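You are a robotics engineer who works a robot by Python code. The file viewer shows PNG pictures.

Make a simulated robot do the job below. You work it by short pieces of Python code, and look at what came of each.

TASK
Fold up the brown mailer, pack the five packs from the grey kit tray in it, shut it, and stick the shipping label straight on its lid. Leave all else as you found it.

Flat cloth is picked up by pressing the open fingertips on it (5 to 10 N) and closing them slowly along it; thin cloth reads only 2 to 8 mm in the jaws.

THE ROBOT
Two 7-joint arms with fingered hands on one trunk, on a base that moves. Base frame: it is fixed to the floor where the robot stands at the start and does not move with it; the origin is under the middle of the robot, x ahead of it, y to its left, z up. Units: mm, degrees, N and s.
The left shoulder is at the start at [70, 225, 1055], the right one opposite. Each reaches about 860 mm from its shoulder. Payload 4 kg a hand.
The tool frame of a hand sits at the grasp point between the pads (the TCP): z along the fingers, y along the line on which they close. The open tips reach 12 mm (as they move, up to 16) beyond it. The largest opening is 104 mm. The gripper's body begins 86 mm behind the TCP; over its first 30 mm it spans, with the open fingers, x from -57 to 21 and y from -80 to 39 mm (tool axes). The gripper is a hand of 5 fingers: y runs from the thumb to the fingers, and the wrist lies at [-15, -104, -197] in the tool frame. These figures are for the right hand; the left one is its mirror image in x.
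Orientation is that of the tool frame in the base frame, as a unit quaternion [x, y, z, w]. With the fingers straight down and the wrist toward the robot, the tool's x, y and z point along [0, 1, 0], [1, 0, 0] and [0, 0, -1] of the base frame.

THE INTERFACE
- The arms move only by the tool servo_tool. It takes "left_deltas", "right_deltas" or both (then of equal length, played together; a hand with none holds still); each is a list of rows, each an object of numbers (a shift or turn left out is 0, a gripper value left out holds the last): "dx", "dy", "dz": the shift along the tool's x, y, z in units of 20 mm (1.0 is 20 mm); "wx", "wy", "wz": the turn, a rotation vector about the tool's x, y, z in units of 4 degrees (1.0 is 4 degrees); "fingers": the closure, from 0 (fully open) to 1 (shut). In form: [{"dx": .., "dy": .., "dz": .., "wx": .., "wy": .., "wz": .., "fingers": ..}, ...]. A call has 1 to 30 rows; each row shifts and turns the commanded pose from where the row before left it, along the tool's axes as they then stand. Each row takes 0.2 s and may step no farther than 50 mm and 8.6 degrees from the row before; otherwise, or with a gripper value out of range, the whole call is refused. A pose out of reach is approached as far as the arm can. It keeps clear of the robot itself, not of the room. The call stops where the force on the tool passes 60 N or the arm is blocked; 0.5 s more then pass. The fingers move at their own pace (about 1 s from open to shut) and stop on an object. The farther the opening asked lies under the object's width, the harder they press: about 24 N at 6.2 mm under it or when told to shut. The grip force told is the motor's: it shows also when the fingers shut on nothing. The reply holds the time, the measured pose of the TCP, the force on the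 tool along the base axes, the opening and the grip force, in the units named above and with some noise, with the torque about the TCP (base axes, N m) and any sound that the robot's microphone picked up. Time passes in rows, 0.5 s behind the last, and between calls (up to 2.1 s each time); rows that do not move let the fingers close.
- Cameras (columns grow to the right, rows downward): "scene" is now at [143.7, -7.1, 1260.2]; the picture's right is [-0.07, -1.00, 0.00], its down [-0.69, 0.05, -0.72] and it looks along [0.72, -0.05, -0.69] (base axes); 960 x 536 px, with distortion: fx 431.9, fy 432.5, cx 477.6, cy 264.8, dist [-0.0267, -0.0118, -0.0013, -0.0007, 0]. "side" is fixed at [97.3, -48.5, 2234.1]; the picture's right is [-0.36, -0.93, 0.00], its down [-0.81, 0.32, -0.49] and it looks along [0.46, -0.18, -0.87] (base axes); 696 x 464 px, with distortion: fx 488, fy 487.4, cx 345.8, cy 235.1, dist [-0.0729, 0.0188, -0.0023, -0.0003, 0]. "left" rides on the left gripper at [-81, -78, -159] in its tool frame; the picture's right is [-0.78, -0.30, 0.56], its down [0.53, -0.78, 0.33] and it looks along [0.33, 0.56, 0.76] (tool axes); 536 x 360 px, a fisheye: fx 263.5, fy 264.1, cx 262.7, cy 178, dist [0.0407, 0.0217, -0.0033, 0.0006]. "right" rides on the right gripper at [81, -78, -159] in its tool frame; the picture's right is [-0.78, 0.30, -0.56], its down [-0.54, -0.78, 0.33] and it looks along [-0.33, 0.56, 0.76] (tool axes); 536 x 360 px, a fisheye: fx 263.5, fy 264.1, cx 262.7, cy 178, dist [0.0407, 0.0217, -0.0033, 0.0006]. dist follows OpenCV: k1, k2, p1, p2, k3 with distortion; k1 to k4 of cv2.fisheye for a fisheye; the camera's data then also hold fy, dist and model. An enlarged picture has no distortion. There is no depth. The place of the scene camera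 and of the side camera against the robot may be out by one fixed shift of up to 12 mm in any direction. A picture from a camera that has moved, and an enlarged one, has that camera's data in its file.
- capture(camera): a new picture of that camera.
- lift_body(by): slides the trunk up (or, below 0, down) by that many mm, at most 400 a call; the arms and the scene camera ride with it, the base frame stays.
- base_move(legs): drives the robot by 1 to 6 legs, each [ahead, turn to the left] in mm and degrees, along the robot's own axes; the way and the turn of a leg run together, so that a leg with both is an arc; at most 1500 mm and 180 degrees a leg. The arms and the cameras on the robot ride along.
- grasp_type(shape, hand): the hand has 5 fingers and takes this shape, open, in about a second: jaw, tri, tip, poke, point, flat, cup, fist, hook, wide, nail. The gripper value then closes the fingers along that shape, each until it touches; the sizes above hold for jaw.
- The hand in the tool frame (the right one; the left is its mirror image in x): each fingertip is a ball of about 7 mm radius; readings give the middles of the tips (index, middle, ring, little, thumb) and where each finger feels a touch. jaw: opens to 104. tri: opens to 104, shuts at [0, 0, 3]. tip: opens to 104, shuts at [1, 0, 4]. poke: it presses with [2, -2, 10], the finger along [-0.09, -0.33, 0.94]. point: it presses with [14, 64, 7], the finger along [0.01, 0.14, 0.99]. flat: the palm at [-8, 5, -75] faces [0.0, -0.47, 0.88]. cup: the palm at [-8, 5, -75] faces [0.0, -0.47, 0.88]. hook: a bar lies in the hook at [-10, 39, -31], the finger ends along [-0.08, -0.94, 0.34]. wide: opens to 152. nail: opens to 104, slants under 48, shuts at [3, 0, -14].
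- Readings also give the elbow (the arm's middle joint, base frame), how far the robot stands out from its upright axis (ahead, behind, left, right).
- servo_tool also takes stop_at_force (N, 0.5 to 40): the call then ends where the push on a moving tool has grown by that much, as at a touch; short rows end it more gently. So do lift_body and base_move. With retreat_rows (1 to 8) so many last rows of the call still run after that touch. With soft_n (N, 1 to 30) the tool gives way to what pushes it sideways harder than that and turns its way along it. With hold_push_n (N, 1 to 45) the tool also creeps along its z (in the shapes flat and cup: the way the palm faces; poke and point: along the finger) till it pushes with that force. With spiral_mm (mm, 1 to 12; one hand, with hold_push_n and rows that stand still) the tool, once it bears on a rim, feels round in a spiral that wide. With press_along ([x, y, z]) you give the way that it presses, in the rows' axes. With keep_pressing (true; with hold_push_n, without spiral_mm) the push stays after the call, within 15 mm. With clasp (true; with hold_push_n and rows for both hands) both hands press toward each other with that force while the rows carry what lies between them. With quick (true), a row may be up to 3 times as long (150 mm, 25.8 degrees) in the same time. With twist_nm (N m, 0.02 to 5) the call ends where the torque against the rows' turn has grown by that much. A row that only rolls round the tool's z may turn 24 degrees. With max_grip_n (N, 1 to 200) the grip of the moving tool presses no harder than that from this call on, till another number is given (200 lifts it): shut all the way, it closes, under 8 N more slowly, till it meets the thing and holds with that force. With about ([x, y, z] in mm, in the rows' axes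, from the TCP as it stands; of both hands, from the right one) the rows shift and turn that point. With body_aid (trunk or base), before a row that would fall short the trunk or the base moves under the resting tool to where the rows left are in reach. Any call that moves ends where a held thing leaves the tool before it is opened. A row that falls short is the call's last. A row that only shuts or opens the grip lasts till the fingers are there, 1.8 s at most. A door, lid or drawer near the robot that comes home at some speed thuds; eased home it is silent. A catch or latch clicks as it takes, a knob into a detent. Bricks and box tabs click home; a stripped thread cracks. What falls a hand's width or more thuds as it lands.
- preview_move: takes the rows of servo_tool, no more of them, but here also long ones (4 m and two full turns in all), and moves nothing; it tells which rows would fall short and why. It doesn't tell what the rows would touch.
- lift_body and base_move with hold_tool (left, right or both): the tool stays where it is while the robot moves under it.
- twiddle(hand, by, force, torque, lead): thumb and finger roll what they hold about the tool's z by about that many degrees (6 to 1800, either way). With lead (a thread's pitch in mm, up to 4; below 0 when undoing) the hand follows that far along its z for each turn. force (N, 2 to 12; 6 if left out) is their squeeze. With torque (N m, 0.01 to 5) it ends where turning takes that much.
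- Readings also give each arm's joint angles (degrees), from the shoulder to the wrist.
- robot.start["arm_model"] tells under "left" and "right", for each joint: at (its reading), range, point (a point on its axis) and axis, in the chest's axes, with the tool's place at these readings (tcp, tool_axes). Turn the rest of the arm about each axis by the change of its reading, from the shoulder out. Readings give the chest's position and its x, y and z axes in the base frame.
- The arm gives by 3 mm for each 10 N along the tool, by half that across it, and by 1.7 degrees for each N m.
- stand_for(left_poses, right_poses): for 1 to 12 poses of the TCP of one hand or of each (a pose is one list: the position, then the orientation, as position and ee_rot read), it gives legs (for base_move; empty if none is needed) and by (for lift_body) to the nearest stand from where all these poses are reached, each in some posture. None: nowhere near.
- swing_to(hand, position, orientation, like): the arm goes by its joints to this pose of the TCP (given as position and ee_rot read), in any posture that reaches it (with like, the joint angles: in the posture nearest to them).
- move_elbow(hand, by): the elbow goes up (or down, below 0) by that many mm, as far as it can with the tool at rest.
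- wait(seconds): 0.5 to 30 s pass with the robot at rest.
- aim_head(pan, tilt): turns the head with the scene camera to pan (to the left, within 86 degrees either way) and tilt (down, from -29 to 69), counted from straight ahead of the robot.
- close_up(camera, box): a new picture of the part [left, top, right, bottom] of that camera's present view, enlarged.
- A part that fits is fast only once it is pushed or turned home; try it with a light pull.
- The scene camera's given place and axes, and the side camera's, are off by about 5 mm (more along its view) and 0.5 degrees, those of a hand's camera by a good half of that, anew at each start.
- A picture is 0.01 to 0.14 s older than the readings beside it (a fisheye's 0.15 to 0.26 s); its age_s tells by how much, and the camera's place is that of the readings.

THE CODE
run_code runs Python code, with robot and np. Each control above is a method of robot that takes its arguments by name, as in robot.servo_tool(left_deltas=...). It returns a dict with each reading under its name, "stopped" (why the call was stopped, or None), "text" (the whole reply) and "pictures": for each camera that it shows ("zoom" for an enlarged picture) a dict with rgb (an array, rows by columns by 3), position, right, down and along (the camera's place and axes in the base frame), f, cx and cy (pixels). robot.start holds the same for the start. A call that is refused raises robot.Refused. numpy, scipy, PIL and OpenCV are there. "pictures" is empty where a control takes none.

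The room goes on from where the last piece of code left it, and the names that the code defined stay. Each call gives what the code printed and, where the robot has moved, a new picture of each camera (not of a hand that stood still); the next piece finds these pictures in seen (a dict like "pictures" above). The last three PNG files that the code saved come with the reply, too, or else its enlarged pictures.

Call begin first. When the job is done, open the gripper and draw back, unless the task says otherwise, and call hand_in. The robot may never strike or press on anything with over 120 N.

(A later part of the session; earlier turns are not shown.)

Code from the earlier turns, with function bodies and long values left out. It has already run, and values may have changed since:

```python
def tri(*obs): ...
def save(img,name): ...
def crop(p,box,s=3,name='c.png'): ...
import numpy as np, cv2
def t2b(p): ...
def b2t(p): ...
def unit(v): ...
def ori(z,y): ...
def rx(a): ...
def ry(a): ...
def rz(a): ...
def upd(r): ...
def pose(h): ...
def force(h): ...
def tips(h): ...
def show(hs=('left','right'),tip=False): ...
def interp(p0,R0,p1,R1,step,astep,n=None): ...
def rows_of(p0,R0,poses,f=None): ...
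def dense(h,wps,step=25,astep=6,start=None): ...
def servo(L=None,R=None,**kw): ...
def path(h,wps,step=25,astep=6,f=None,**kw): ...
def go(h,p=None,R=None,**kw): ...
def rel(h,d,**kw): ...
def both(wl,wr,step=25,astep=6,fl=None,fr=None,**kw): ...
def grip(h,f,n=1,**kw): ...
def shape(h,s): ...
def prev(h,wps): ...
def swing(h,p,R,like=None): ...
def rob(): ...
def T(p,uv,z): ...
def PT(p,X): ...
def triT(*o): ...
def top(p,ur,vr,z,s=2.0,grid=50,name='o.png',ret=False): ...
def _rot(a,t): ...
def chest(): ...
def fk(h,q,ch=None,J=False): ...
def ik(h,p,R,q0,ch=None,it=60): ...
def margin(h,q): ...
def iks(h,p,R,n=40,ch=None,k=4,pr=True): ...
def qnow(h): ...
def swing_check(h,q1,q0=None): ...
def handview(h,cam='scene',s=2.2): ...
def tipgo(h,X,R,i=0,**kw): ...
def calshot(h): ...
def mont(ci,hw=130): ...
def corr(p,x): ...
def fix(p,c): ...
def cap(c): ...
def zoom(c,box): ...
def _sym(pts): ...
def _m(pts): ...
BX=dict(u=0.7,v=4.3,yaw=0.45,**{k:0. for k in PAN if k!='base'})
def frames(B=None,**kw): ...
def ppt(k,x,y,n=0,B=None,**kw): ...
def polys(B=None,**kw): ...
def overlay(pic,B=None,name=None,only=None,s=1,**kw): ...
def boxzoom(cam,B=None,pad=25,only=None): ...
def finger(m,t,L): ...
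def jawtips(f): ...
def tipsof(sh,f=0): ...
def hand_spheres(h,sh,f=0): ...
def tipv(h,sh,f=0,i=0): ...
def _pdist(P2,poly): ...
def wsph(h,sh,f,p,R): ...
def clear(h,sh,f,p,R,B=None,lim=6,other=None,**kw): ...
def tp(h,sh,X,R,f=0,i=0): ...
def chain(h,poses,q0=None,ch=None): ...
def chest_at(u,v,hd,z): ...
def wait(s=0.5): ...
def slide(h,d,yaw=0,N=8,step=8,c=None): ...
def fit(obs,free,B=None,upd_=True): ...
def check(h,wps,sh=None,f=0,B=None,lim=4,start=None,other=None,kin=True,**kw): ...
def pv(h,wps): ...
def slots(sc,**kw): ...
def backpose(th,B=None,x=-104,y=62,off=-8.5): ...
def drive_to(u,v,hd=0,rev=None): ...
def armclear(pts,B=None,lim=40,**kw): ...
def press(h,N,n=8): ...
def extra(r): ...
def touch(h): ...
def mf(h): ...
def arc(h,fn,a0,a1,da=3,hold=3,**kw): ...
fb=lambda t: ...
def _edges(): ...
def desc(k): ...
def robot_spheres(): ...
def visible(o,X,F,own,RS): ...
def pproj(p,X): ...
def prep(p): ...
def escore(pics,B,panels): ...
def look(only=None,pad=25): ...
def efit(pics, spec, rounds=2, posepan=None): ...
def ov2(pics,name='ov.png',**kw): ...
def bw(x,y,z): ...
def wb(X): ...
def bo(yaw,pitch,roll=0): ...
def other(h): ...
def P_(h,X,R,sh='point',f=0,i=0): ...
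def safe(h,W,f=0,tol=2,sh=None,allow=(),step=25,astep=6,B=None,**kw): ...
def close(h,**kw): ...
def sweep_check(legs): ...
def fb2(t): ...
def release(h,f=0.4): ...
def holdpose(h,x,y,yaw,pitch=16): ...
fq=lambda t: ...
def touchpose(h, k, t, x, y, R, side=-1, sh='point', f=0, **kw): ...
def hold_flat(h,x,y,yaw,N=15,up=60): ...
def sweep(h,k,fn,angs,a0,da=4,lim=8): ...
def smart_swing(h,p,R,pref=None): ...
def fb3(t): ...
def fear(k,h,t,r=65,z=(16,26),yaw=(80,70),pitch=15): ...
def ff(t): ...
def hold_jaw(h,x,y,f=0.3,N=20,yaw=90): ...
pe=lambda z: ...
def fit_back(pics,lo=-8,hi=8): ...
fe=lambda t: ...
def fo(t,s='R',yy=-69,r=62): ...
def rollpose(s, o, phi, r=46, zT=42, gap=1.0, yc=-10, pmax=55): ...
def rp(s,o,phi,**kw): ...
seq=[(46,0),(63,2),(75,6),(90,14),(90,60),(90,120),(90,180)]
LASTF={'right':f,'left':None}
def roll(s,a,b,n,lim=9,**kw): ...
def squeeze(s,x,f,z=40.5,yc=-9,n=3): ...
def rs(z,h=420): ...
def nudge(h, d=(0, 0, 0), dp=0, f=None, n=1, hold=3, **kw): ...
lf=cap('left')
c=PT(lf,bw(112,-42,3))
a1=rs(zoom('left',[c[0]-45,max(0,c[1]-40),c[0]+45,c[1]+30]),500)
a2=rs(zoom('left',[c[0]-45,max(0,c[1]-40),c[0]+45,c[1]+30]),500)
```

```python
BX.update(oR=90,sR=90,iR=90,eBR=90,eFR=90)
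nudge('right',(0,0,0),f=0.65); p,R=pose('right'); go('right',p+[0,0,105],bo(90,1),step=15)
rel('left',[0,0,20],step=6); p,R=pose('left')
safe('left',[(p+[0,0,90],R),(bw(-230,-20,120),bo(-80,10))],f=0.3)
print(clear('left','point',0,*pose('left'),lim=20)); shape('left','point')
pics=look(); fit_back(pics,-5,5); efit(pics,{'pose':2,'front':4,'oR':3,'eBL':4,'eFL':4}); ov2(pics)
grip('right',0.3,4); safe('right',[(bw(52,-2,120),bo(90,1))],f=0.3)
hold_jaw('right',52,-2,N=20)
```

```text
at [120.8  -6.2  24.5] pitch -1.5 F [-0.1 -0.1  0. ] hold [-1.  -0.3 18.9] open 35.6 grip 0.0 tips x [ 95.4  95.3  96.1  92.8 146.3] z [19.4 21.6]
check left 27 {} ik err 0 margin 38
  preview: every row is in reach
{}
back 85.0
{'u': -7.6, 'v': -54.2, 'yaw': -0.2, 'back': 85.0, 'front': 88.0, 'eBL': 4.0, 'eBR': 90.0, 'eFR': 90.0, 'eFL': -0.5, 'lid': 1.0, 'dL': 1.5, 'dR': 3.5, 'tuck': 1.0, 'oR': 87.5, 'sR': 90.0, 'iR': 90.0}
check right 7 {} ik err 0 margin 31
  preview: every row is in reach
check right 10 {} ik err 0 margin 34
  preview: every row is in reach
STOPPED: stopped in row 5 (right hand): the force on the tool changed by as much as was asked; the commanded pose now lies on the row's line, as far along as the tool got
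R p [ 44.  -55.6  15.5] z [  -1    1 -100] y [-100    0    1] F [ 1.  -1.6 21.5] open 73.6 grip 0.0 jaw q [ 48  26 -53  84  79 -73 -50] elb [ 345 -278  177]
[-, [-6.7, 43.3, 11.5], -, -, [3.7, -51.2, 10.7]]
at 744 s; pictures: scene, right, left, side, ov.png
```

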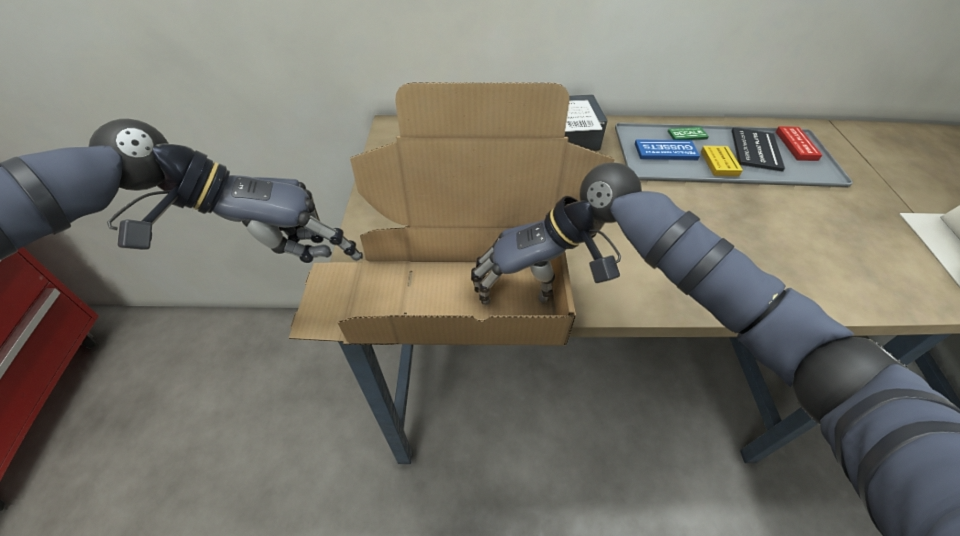

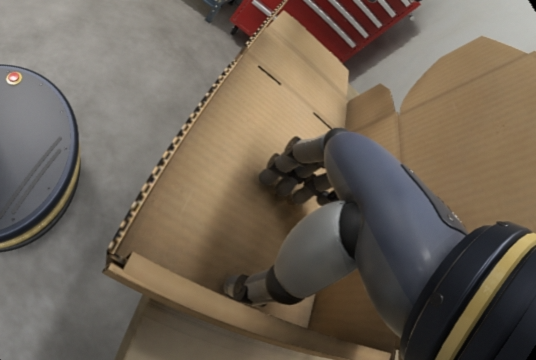

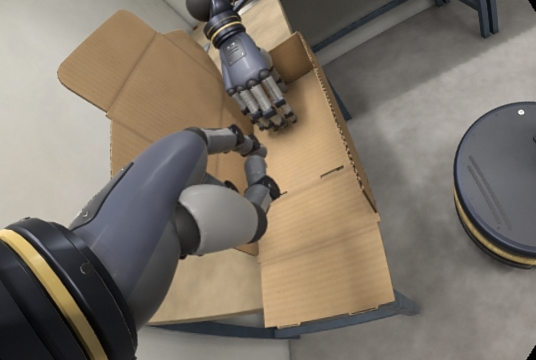

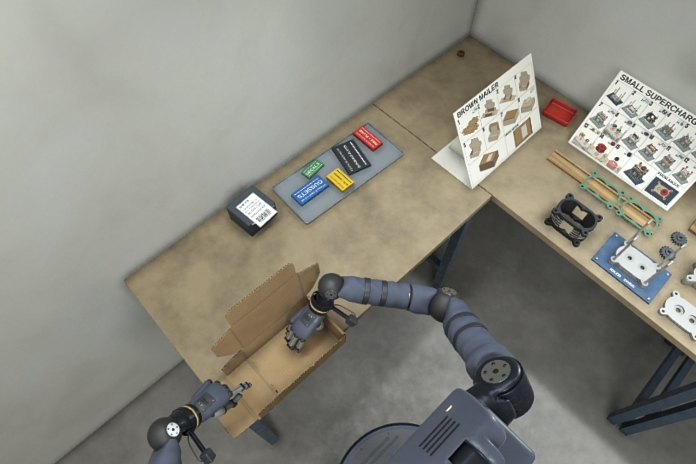

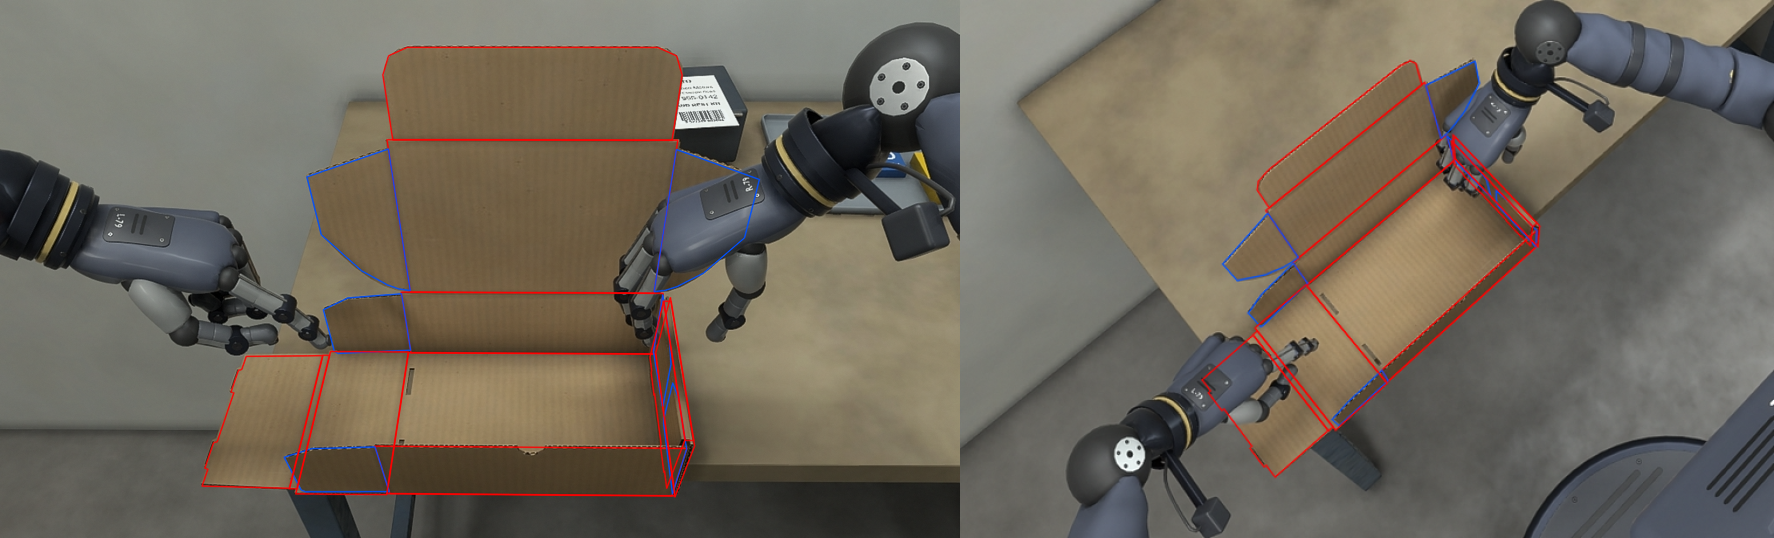

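```python
BX.update(eBL=2,eFL=0,oR=88.5)
fe=lambda t:touchpose('left','eBL',t,np.interp(t,[0,50,110],[16,20,17]),66,bo(-np.interp(t,[0,110],[78,72]),15))
for t in (-12,0,30,90,122): print(t,wb(fe(t)[0]+fe(t)[1]@tipv('left','point')),clear('left','point',0,*fe(t),eBL=t,lim=12,other=other('left')))
safe('left',[P_('left',bw(-235,20,95),bo(-75,15)),P_('left',bw(-228,112,55),bo(-72,15)),P_('left',bw(-195,118,22),bo(-76,15)),fe(-12)],tol=1); show('left')
a=sweep('left','eBL',fe,(5,15,25,45,70,100,122),-12,lim=4.5); wait(1)
arc('left',fe,a,62)
BX['eBL']=85; pics=look(); fit_back(pics,-5,5); efit(pics,{'eBL':10}); ov2(pics)
```

```text
-12 [-182.7  108.6   14.6] {'eBL': ('index2', 0.2), 'table': ('indextip', 7.6)}
0 [-187.    92.1   16. ] {'eBL': ('index2', 0.2), 'oL': ('indextip', 10.6), 'table': ('indextip', 9.0)}
30 [-182.4   56.1   21.6] {'eBL': ('indextip', 0.5)}
90 [-129.5   15.8   24.7] {'eBL': ('indextip', 0.5)}
122 [-93.2  21.2  23.2] {'eBL': ('indextip', 0.5)}
check left 27 {'table': ('indextip', 7.6, 26)} ik err 0 margin 32
  preview: every row is in reach
L p [-257.3   59.4   -4.8] z [ 26   6 -97] y [94 20 26] F [ 0.  -0.2 -0.3] open 96.2 grip 0.1 point q [ 67  33 -81  34 -42  68  83] elb [-396 -252  259]
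5 Fn -0.26 F [0.3 0.3 0.1] hold [ 2.  -1.6 19.3] -
15 Fn -0.94 F [-0.5  0.8 -0.5] hold [ 3.  -0.7 19.6] [[-20.8, 62.8, -16.3], -, -, -, -]
25 Fn -0.78 F [-0.3  0.8  0.3] hold [ 2.8 -1.5 19.2] [[-20.3, 65.3, -15.6], -, -, -, -]
45 Fn -0.90 F [-0.7  0.6 -0.2] hold [ 2.8 -1.  19.4] [[-18.2, 68.5, 4.9], -, -, -, -]
70 Fn -0.61 F [-0.5  0.5  0.5] hold [ 2.  -1.8 19.6] [[-19.0, 68.7, 5.9], -, -, -, -]
100 Fn -0.83 F [-0.8 -0.4  0.1] hold [ 2.5 -0.7 20.2] [[-19.1, 68.9, 4.2], -, -, -, -]
122 Fn -0.80 F [-0.8 -0.2 -0.1] hold [ 2.7 -0.7 19.8] [[-11.2, 69.6, 5.4], -, -, -, -]
back 84.5
{'u': -7.6, 'v': -54.2, 'yaw': -0.2, 'back': 84.5, 'front': 88.0, 'eBL': 83.5, 'eBR': 90.0, 'eFR': 90.0, 'lid': 1.0, 'dL': 1.5, 'dR': 3.5, 'tuck': 1.0, 'oR': 88.5, 'sR': 90.0, 'iR': 90.0}
at 766 s; pictures: scene, left, side, ov.png
```

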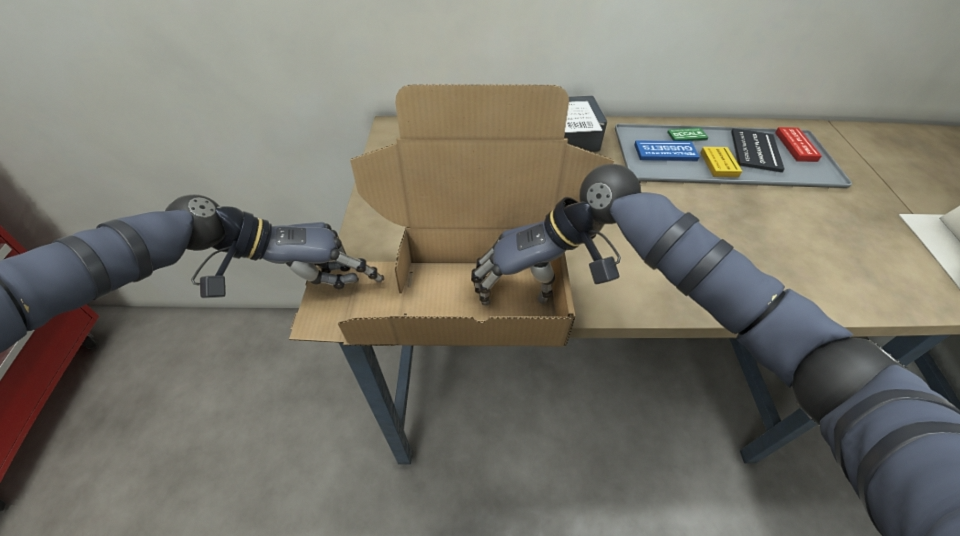

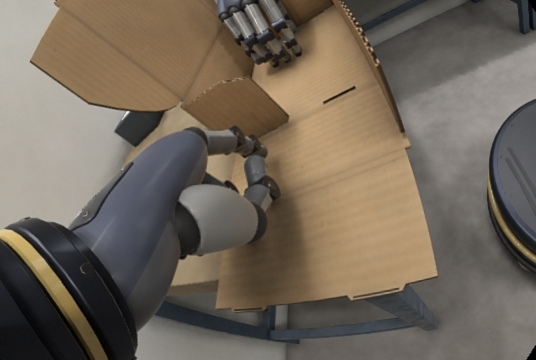

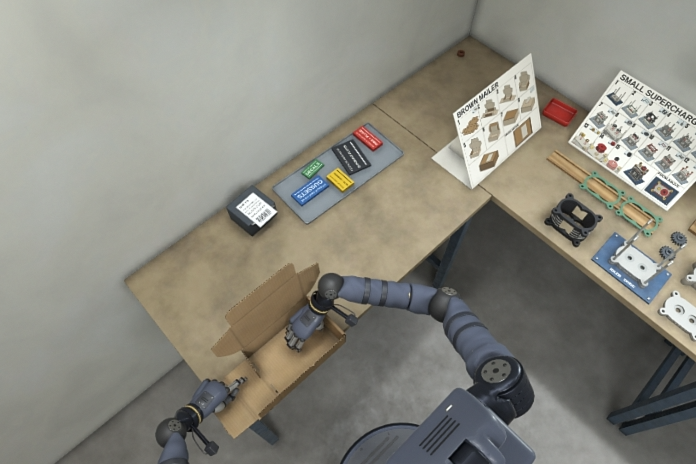

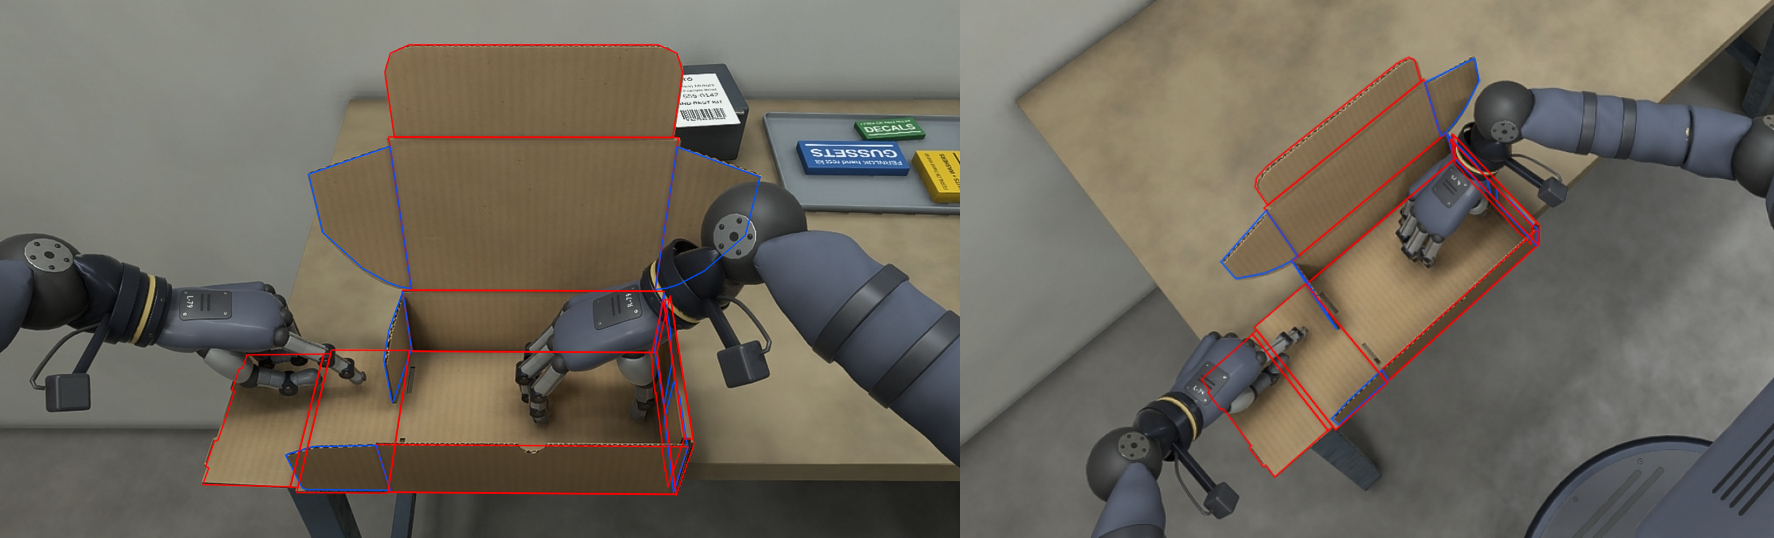

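```python
fe=lambda t:touchpose('left','eFL',t,-np.interp(t,[0,40,100],[16,20,18]),65,bo(-np.interp(t,[0,110],[50,70]),15))
safe('left',[P_('left',bw(-225,10,40),bo(-70,15)),P_('left',bw(-228,-120,40),bo(-58,15)),P_('left',bw(-195,-122,22),bo(-50,15)),fe(-12)],tol=1); show('left')
a=sweep('left','eFL',fe,(5,15,25,45,70,100,121),-12,lim=4.5); wait(1)
arc('left',fe,a,62)
BX['eFL']=85; pics=look(); efit(pics,{'front':3,'eFL':10}); ov2(pics)
```

```text
check left 31 {} ik err 0 margin 9
  preview: every row is in reach
L p [-249.1 -187.1   -0.5] z [ 20  16 -97] y [74 62 26] F [ 0.2 -0.7  0.2] open 0.0 grip 0.1 point q [  53   81  -94  121 -103    8  164] elb [-559 -460  329]
5 Fn -0.04 F [-0.2 -0.   0.2] hold [ 2.3 -0.1 19.6] -
15 Fn -0.46 F [-0.3 -0.4 -0.2] hold [ 2.  -0.1 18.8] [[-10.4, 67.9, 4.7], -, -, -, -]
25 Fn -1.06 F [-0.7 -0.9  0.1] hold [ 1.5 -0.7 19.6] [[-11.0, 69.1, 5.7], -, -, -, -]
45 Fn -0.81 F [-0.9 -0.3 -0. ] hold [ 1.5  0.  19. ] [[-9.7, 69.2, 5.4], -, -, -, -]
70 Fn -0.72 F [-0.7 -0.2  0.3] hold [ 1.4  0.3 19. ] [[-10.5, 67.2, 5.6], -, -, -, -]
100 Fn -0.42 F [-0.4 -0.1  0.1] hold [ 1.3  0.1 19.1] [[-18.9, 69.4, 4.7], -, -, -, -]
121 Fn -0.88 F [-0.8  0.4  0. ] hold [ 1.3 -0.  19.3] [[-18.6, 67.8, 5.6], -, -, -, -]
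{'u': -7.6, 'v': -54.2, 'yaw': -0.2, 'back': 84.5, 'front': 88.0, 'eBL': 83.5, 'eBR': 90.0, 'eFR': 90.0, 'eFL': 83.0, 'lid': 1.0, 'dL': 1.5, 'dR': 3.5, 'tuck': 1.0, 'oR': 88.5, 'sR': 90.0, 'iR': 90.0}
at 790 s; pictures: scene, left, side, ov.png
```

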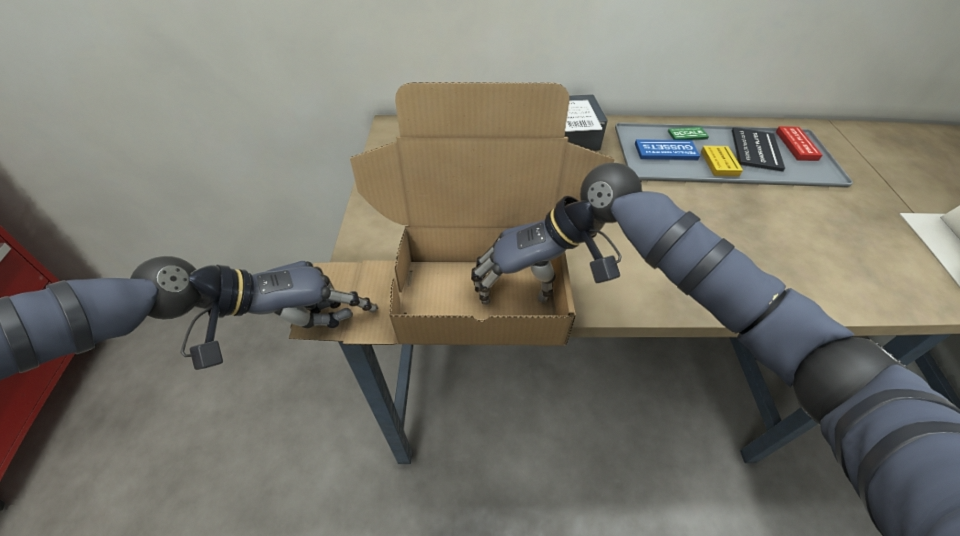

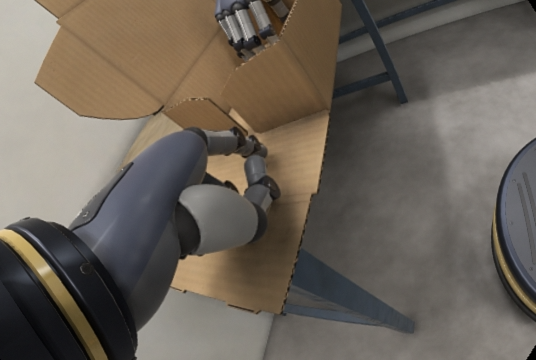

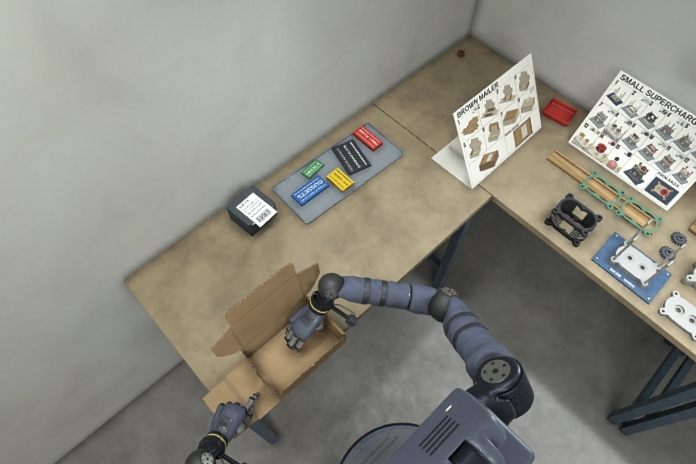

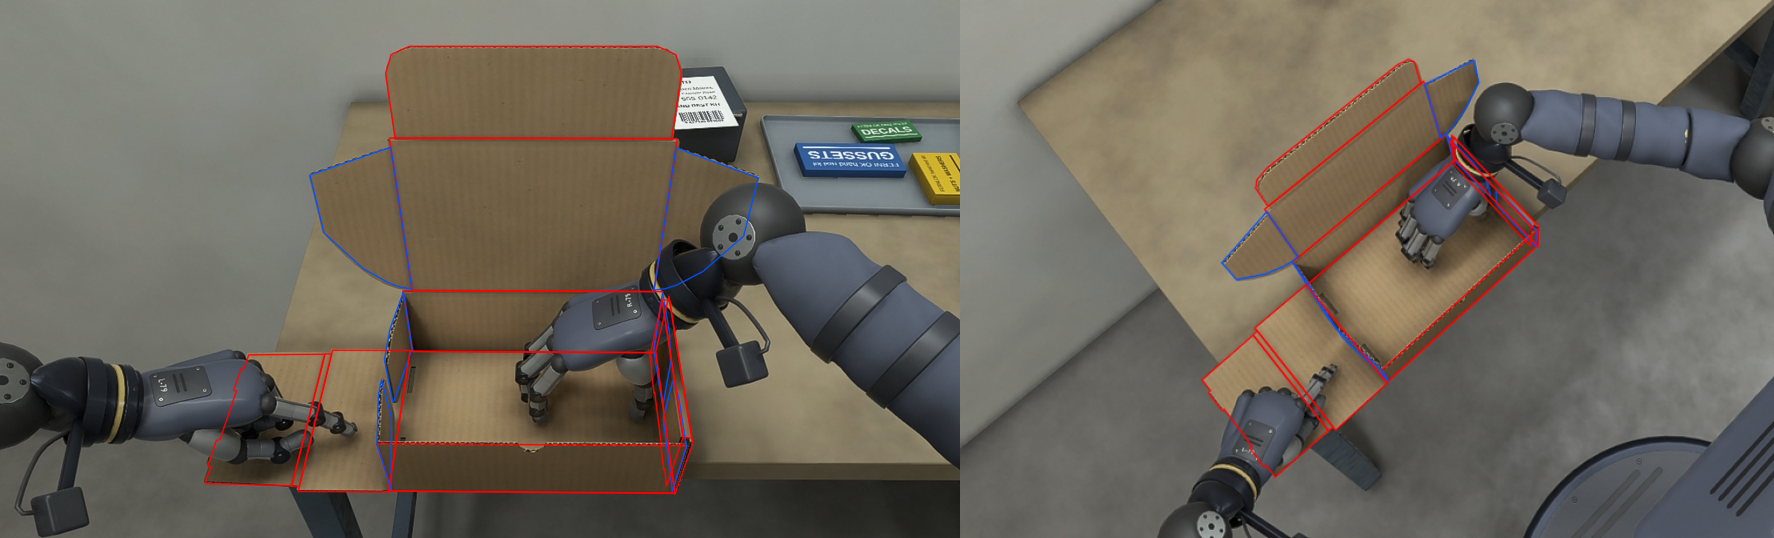

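```python
fl=lambda t:fo(t,'L')
safe('left',[P_('left',bw(-200,-40,60),bo(-65,25)),P_('left',bw(-205,-125,45),bo(-45,55)),P_('left',bw(-190,-125,-20),bo(-24,80)),P_('left',bw(-183,-100,-26),bo(-20,84)),fl(-15)]); show('left')
a=sweep('left','oL',fl,(10,25,45,65,80,87,91),-15,lim=7); wait(1)
arc('left',fl,a,35,da=3)
BX.update(oL=62,iL=0,eBL=86,eFL=86); pics=look(); fit_back(pics,-5,4); efit(pics,{'pose':1.5,'oL':8,'iL':6,'front':3,'eBL':6,'eFL':6}); ov2(pics); show('left')
```

```text
check left 32 {} ik err 0 margin 36
  preview: every row is in reach
L p [-203.2 -123.1  -89.1] z [ 34  93 -10] y [ 3 10 99] F [-0.7 -0.9 -0.9] open 0.0 grip 0.1 point q [ -1  23 -36  57  25  76   0] elb [-351 -504   61]
10 Fn -0.52 F [-0.1  0.3 -0.5] hold [ 1.  -0.2 19.9] [[-10.1, 69.8, -3.3], -, -, -, -]
25 Fn -1.94 F [ 0.1 -0.  -2.2] hold [ 0.8 -0.4 19.9] [[-19.0, 67.6, -3.0], -, -, -, -]
45 Fn -2.39 F [-2.   0.4 -1.4] hold [ 1.6 -0.8 20.2] [[-17.8, 68.5, 2.7], -, -, -, -]
65 Fn -1.82 F [-1.2  0.6 -1.7] hold [ 1.6 -0.5 19.6] [[-18.9, 68.0, 5.5], -, -, -, -]
80 Fn -1.96 F [-1.9  0.7 -0.8] hold [ 1.9 -0.3 19.8] [[-17.6, 69.1, 4.9], -, -, -, -]
87 Fn -1.72 F [-1.7  0.2 -0. ] hold [ 1.7 -1.  20.2] [[-18.5, 66.8, 5.1], -, -, -, -]
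91 Fn -2.92 F [-2.9 -0.6  0.7] hold [ 2.2 -0.6 19.5] [[-18.5, 68.7, 4.6], -, -, -, -]
back 84.5
{'u': -8.0, 'v': -55.1, 'yaw': -0.4, 'back': 84.5, 'front': 88.5, 'eBL': 87.0, 'eBR': 90.0, 'eFR': 90.0, 'eFL': 88.5, 'lid': 1.0, 'dL': 1.5, 'dR': 3.5, 'tuck': 1.0, 'oL': 60.5, 'iL': -1.5, 'oR': 88.5, 'sR': 90.0, 'iR': 90.0}
L p [-205.2 -128.1  -36.6] z [ 45  85 -27] y [13 23 96] F [-1.1 -0.3 -0.5] open 95.8 grip 0.0 point q [ -9  38 -35  84  28  55   1] elb [-427 -543  100]
at 812 s; pictures: scene, left, side, ov.png
```

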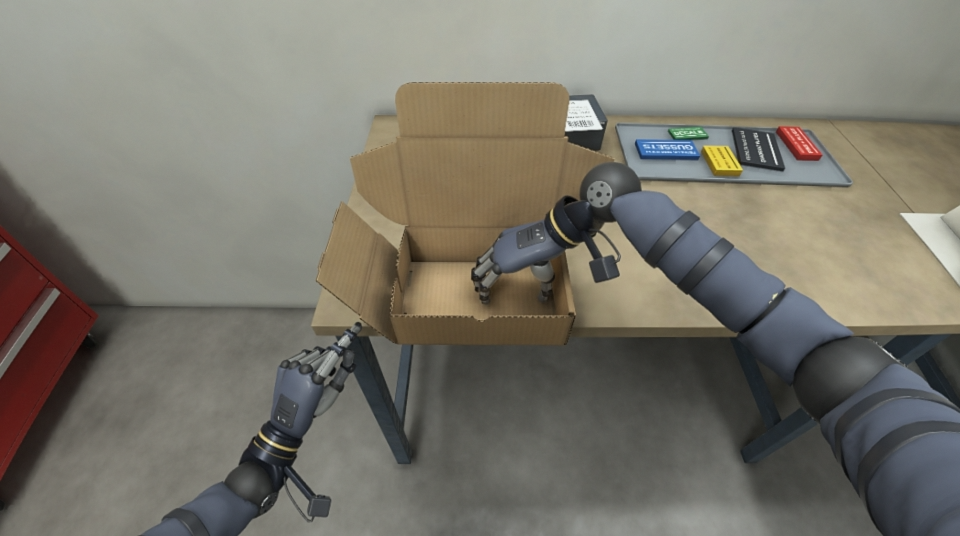

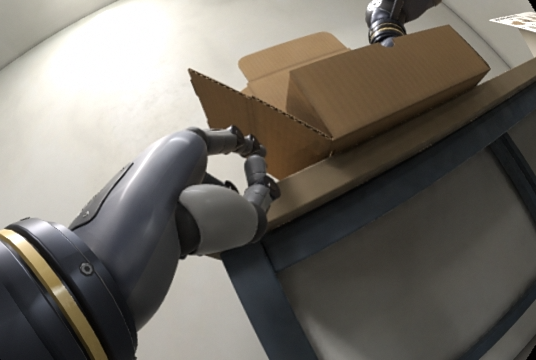

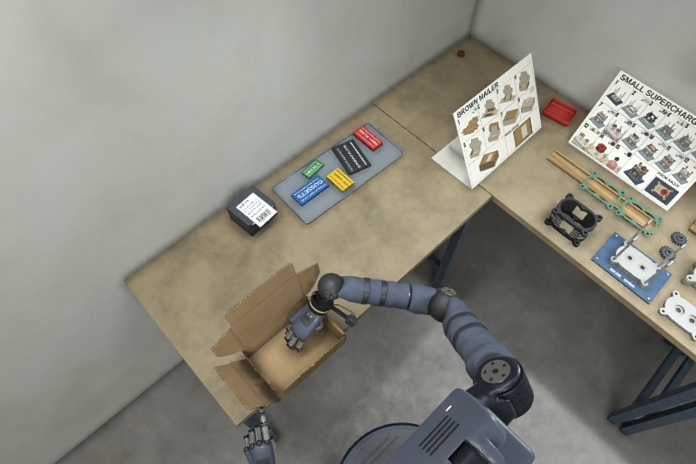

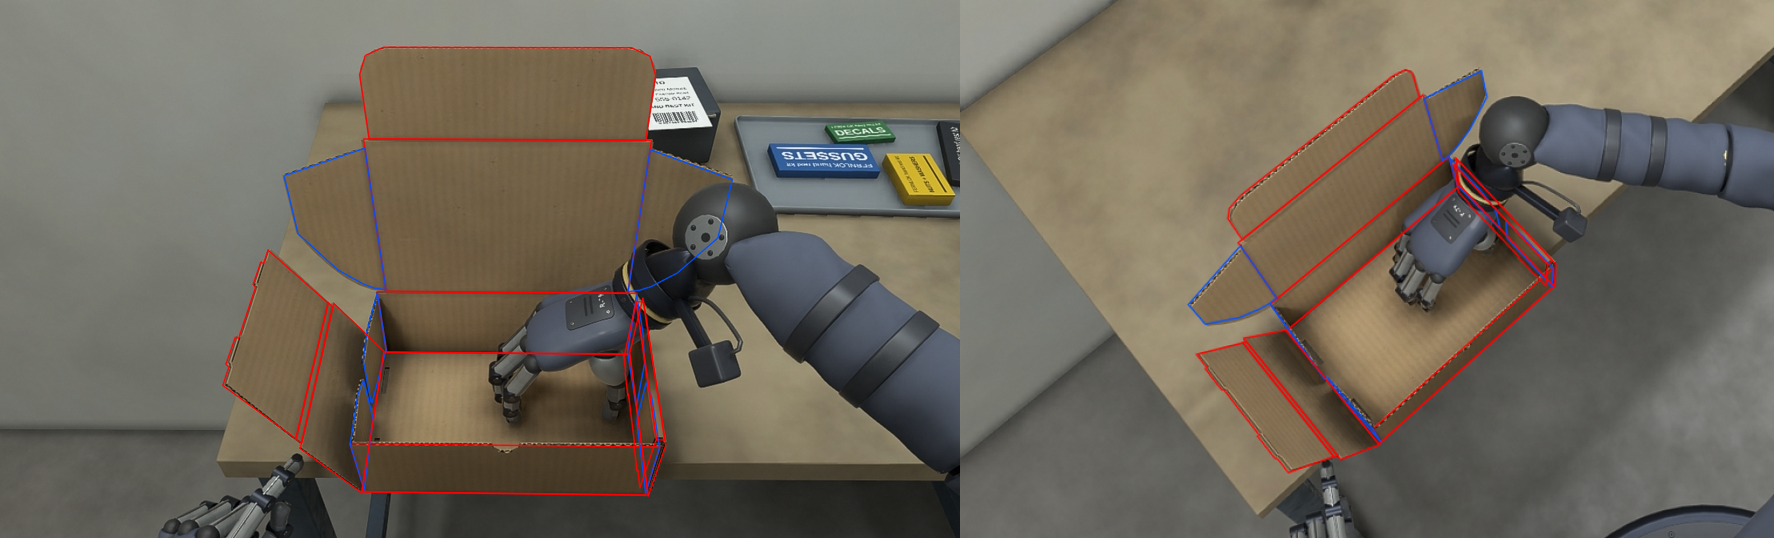

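```python
safe('left',[P_('left',bw(-250,-90,60),bo(-50,55)),(bw(-300,-30,75),bo(-85,55))]); print(clear('left','jaw',0,*pose('left'),lim=20))
shape('left','jaw'); p,R,f,B=rp('L',46,0); grip('left',f,4); LASTF['left']=f
assert pv('left',[rp('L',*x)[:2] for x in seq])
safe('left',[(p,R)],f=f)
roll('L',(46,0),(63,2),5); roll('L',(63,2),(78,7),5); roll('L',(78,7),(90,14),5); roll('L',(90,14),(90,35),6); roll('L',(90,35),(90,60),7); roll('L',(90,60),(90,80),5)
rt=cap('right'); c=PT(rt,bw(-110,0,50)); save(zoom('right',[c[0]-80,max(0,c[1]-70),c[0]+80,c[1]+70])['rgb'],'l0.png')
roll('L',(90,80),(90,98),4); roll('L',(90,98),(90,115),4)
save(zoom('scene',[330,200,490,360])['rgb'],'z.png')
```

```text
check left 22 {} ik err 0 margin 24
  preview: every row is in reach
{}
  preview: every row is in reach
check left 7 {} ik err 0 margin 17
  preview: every row is in reach
(63, 2) F [-0.2 -0.2 -0.1] hold [ 0.8 -0.1 19.5] open 72.9 want 74 grip 0.1 - q [ 44  44 -57  54 -17  88  70]
(78, 7) F [-0.3  0.1 -0.1] hold [ 1.5 -0.6 20.1] open 75.1 want 74 grip 0.2 [[-10.3, 48.1, 12.7], -, -, -, -] q [ 44  44 -57  62 -17  81  72]
(90, 14) F [-1.4 -0.2 -0.2] hold [ 1.6 -0.1 19.7] open 73.3 want 74 grip 0.0 [[-10.1, 47.6, 11.5], [9.8, 44.0, 12.1], -, -, -] q [ 44  43 -58  66 -17  76  73]
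(90, 35) F [-2.5  0.3  0.8] hold [ 1.2 -0.3 19.9] open 73.1 want 74 grip 0.0 [-, [10.4, 44.5, 12.5], -, -, -] q [ 43  42 -58  68 -18  73  72]
(90, 60) F [-2.1 -0.5  1.5] hold [ 1.2 -0.3 19. ] open 73.1 want 72 grip 0.1 [-, [12.7, 45.0, 12.1], -, -, -] q [ 44  41 -60  69 -21  70  74]
(90, 80) F [-0.6 -0.2  1.9] hold [ 1.   0.4 19.8] open 65.4 want 67 grip 0.1 [[-5.6, 37.3, 9.9], [13.2, 41.6, 11.9], -, -, -] q [ 50  44 -65  75 -29  62  81]
(90, 98) F [0.3 0.3 2.1] hold [ 0.6  0.3 19.1] open 61.8 want 60 grip 0.0 [[-5.2, 33.9, 9.5], [12.2, 36.9, 11.7], -, -, -] q [ 55  46 -71  80 -37  56  89]
(90, 115) F [ 0.1 -0.6  2.3] hold [ 1.2  0.1 19.2] open 49.7 want 52 grip 0.3 [[-5.4, 28.8, 8.4], -, [26.7, 24.5, 3.7], -, -] q [ 60  46 -76  83 -45  53  97]
at 833 s; pictures: scene, left, side, l0.png, z.png
```

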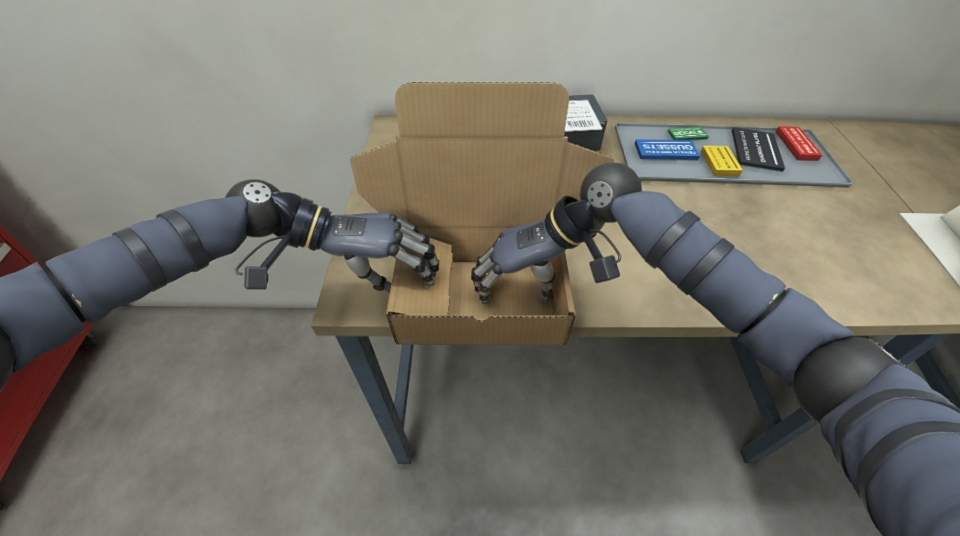

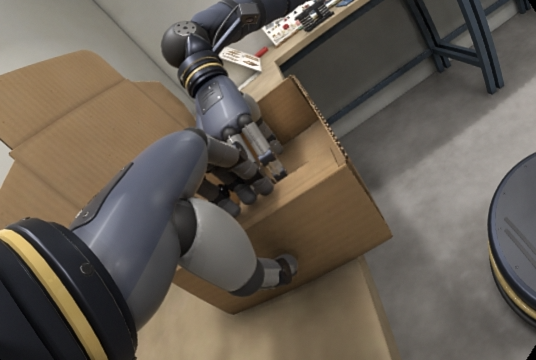

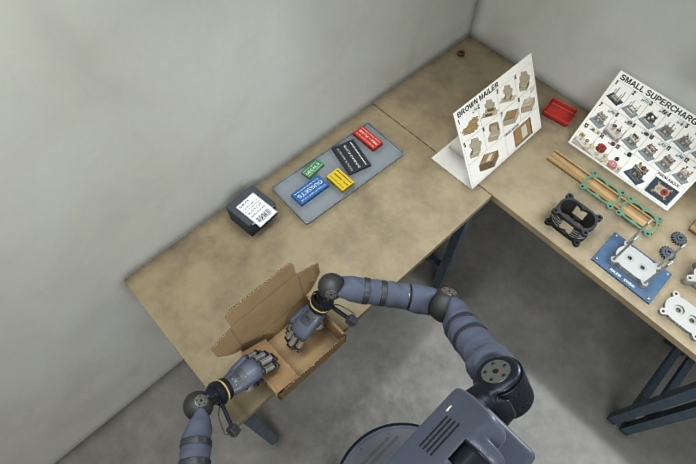

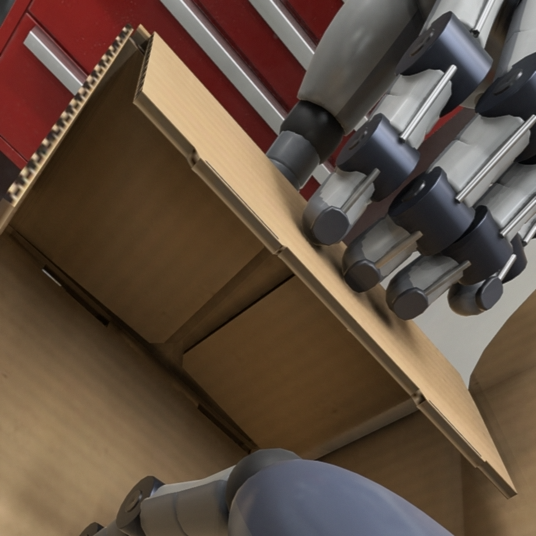

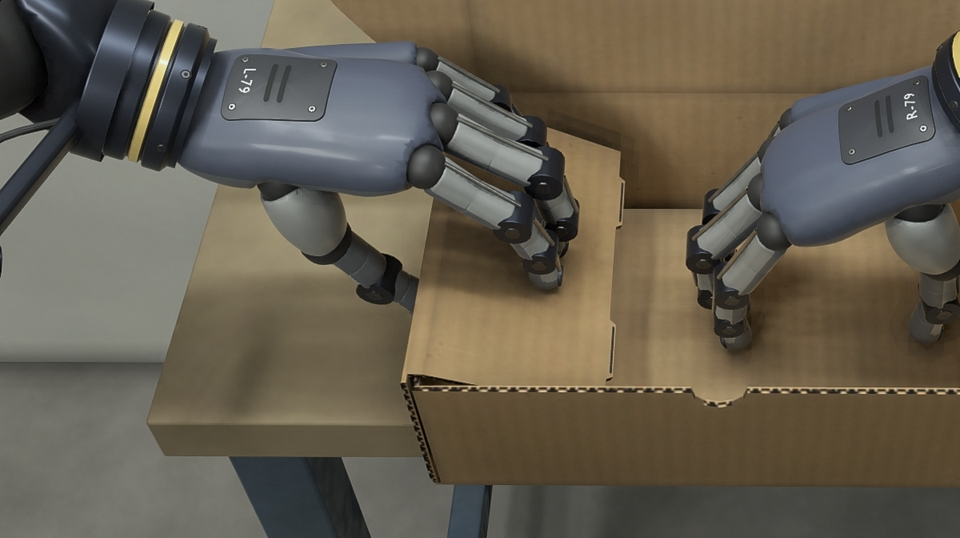

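```python
import inspect
print(BX)
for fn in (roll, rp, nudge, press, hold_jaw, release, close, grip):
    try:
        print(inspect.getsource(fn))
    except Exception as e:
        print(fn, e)
show('left'); show('right')
```

```text
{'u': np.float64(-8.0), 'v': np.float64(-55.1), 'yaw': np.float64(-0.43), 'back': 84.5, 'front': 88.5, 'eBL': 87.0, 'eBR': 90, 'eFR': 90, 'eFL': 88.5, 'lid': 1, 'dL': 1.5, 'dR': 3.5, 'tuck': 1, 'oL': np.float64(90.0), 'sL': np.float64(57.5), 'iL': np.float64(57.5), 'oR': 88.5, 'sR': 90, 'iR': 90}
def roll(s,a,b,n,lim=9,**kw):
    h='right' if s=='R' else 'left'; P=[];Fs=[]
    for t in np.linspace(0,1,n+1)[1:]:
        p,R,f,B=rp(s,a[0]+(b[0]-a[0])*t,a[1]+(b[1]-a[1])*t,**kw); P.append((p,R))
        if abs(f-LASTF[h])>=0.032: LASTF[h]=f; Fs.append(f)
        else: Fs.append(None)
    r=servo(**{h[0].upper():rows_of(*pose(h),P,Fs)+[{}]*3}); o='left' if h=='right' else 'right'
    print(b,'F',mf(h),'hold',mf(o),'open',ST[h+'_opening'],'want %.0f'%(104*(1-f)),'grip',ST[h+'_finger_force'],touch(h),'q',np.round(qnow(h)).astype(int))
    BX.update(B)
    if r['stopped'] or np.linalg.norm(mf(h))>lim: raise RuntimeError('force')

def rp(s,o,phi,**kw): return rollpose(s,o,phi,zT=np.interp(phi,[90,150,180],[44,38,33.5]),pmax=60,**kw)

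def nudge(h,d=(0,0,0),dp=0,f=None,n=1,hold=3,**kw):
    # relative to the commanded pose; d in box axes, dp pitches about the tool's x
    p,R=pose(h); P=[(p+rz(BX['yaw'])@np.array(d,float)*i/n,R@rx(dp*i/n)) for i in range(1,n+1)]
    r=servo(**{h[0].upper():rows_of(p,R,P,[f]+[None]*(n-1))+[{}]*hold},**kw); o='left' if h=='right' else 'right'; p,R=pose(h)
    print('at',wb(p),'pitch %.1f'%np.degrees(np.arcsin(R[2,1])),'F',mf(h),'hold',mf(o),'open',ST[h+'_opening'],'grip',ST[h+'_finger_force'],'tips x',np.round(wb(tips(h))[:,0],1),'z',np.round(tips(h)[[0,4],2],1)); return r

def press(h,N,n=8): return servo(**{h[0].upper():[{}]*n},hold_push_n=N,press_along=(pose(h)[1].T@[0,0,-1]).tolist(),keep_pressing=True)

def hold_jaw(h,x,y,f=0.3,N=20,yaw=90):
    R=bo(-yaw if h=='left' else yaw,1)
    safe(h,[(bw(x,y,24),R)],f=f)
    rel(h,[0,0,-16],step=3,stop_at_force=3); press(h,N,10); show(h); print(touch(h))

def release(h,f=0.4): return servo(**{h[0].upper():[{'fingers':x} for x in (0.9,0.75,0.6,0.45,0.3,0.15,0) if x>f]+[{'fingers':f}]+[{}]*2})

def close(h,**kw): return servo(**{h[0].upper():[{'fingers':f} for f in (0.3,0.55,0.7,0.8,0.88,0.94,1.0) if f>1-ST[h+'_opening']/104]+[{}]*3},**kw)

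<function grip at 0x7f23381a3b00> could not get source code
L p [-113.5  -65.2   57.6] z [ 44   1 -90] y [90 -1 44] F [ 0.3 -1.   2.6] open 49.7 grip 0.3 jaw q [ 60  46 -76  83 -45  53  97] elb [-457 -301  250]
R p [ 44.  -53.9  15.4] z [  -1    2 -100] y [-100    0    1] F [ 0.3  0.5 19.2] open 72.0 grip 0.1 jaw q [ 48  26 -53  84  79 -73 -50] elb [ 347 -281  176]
at 833 s; pictures: none, as the robot has not moved
```

```python
roll('L',(90,115),(90,135),4); roll('L',(90,135),(90,152),4)
show('left'); print(wb(tips('left')))
look()
```

```text
(90, 135) F [-0.1 -0.3  2.4] hold [ 0.4  0.1 19.3] open 43.6 want 41 grip 0.7 [[-6.2, 25.1, 7.0], [10.7, 25.3, 7.7], -, -, [-0.3, -20.3, 5.4]] q [ 66  45 -82  85 -54  52 107]
(90, 152) F [-2.3  1.5  3.2] hold [ 0.8 -0.2 19.5] open 30.4 want 30 grip 2.5 [[-6.8, 16.9, 5.8], [11.3, 17.0, 5.9], -, -, [0.4, -13.3, 2.2]] q [ 71  44 -88  88 -62  51 116]
L p [-118.9  -64.    45.1] z [ 15   1 -99] y [99  0 15] F [-1.3  0.8  2.9] open 30.4 grip 2.5 jaw q [ 71  44 -88  88 -62  51 116] elb [-452 -281  288]
[[ -88.6  -16.3   44.5]
 [ -87.7    1.3   44.8]
 [ -87.6   17.8   49.1]
 [ -92.3   33.3   60.6]
 [-129.7   -9.5   41.1]]
at 837 s; pictures: scene, left, side, 760_zoom.png, 762_zoom.png
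```

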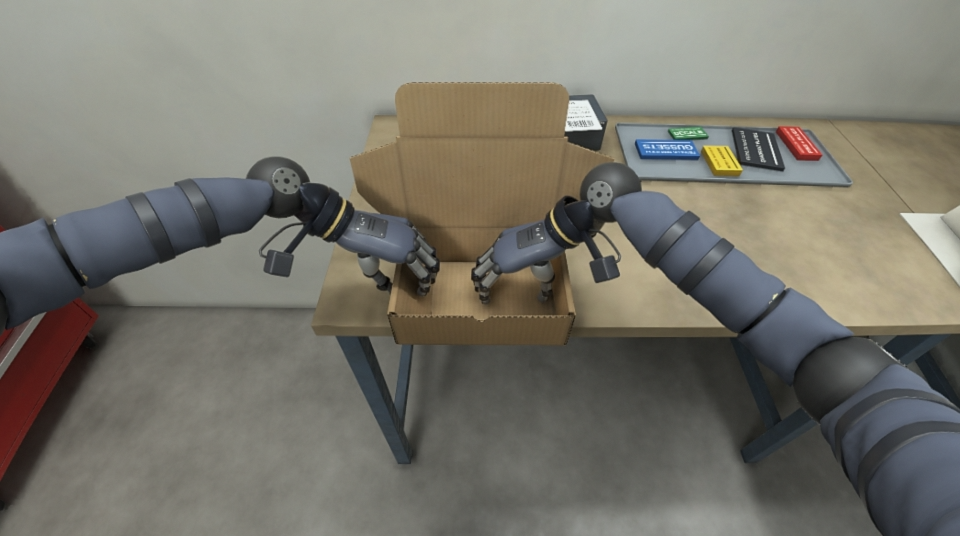

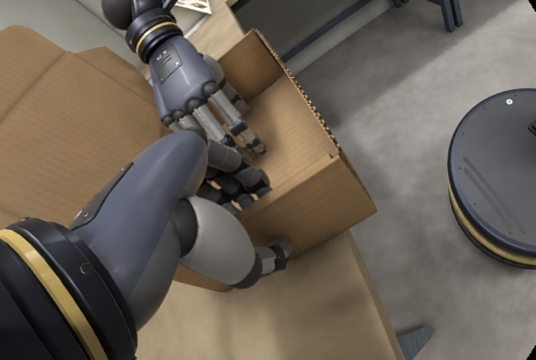

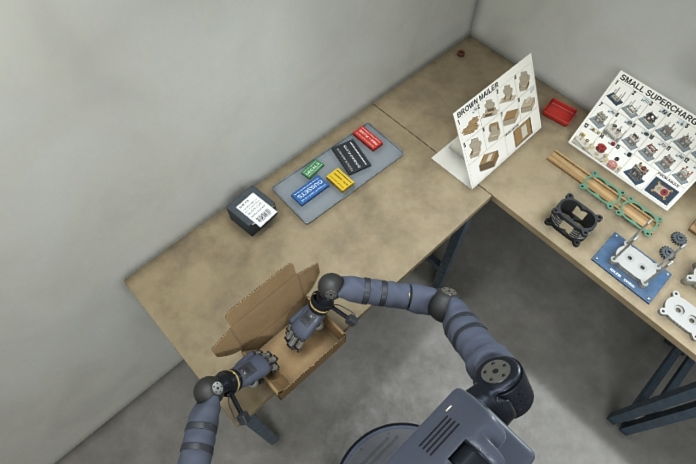

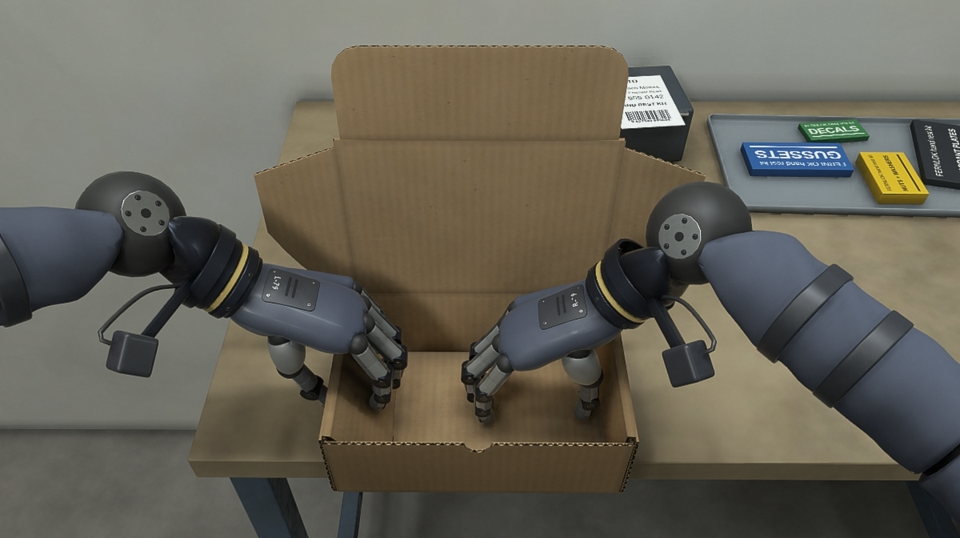

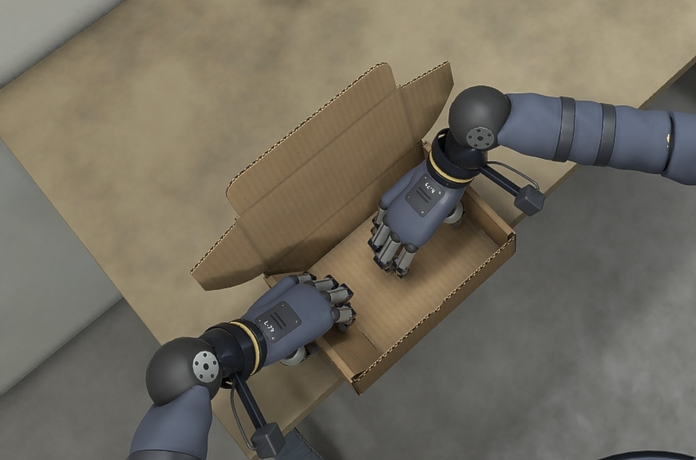

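```python
p,R=pose('left'); print(wb(p), np.degrees(np.arcsin(R[2,1])))
nudge('left',(-0.5,0,-8),dp=4,n=3)
nudge('left',(0,0,-8),dp=4,n=3)
nudge('left',(0,0,-6),dp=0.7,n=3)
```

```text
[-110.8   -9.8   45.1] 8.58831617355493
STOPPED: stopped in row 4 (left hand): the held thing left the tool; the commanded pose is now the measured one
at [-109.7  -12.    39. ] pitch 5.4 F [ 1.5 -0.5  1.2] hold [ 0.6 -1.7 19.4] open 34.5 grip 0.1 tips x [ -85.3  -85.   -86.8  -84.3 -133.9] z [37.5 33.8]
at [-111.1  -12.2   31.6] pitch 1.2 F [1.1 0.1 1.2] hold [ 0.2 -0.2 19.5] open 35.3 grip 0.0 tips x [ -86.9  -86.7  -87.1  -84.7 -135.6] z [28.3 28.2]
at [-109.8  -12.2   25.5] pitch 0.8 F [1.4 0.3 0.9] hold [ 0.9 -0.  20. ] open 32.8 grip 0.1 tips x [ -86.9  -86.8  -85.9  -83.4 -134.3] z [20.9 22.3]
at 842 s; pictures: scene, left, side
```

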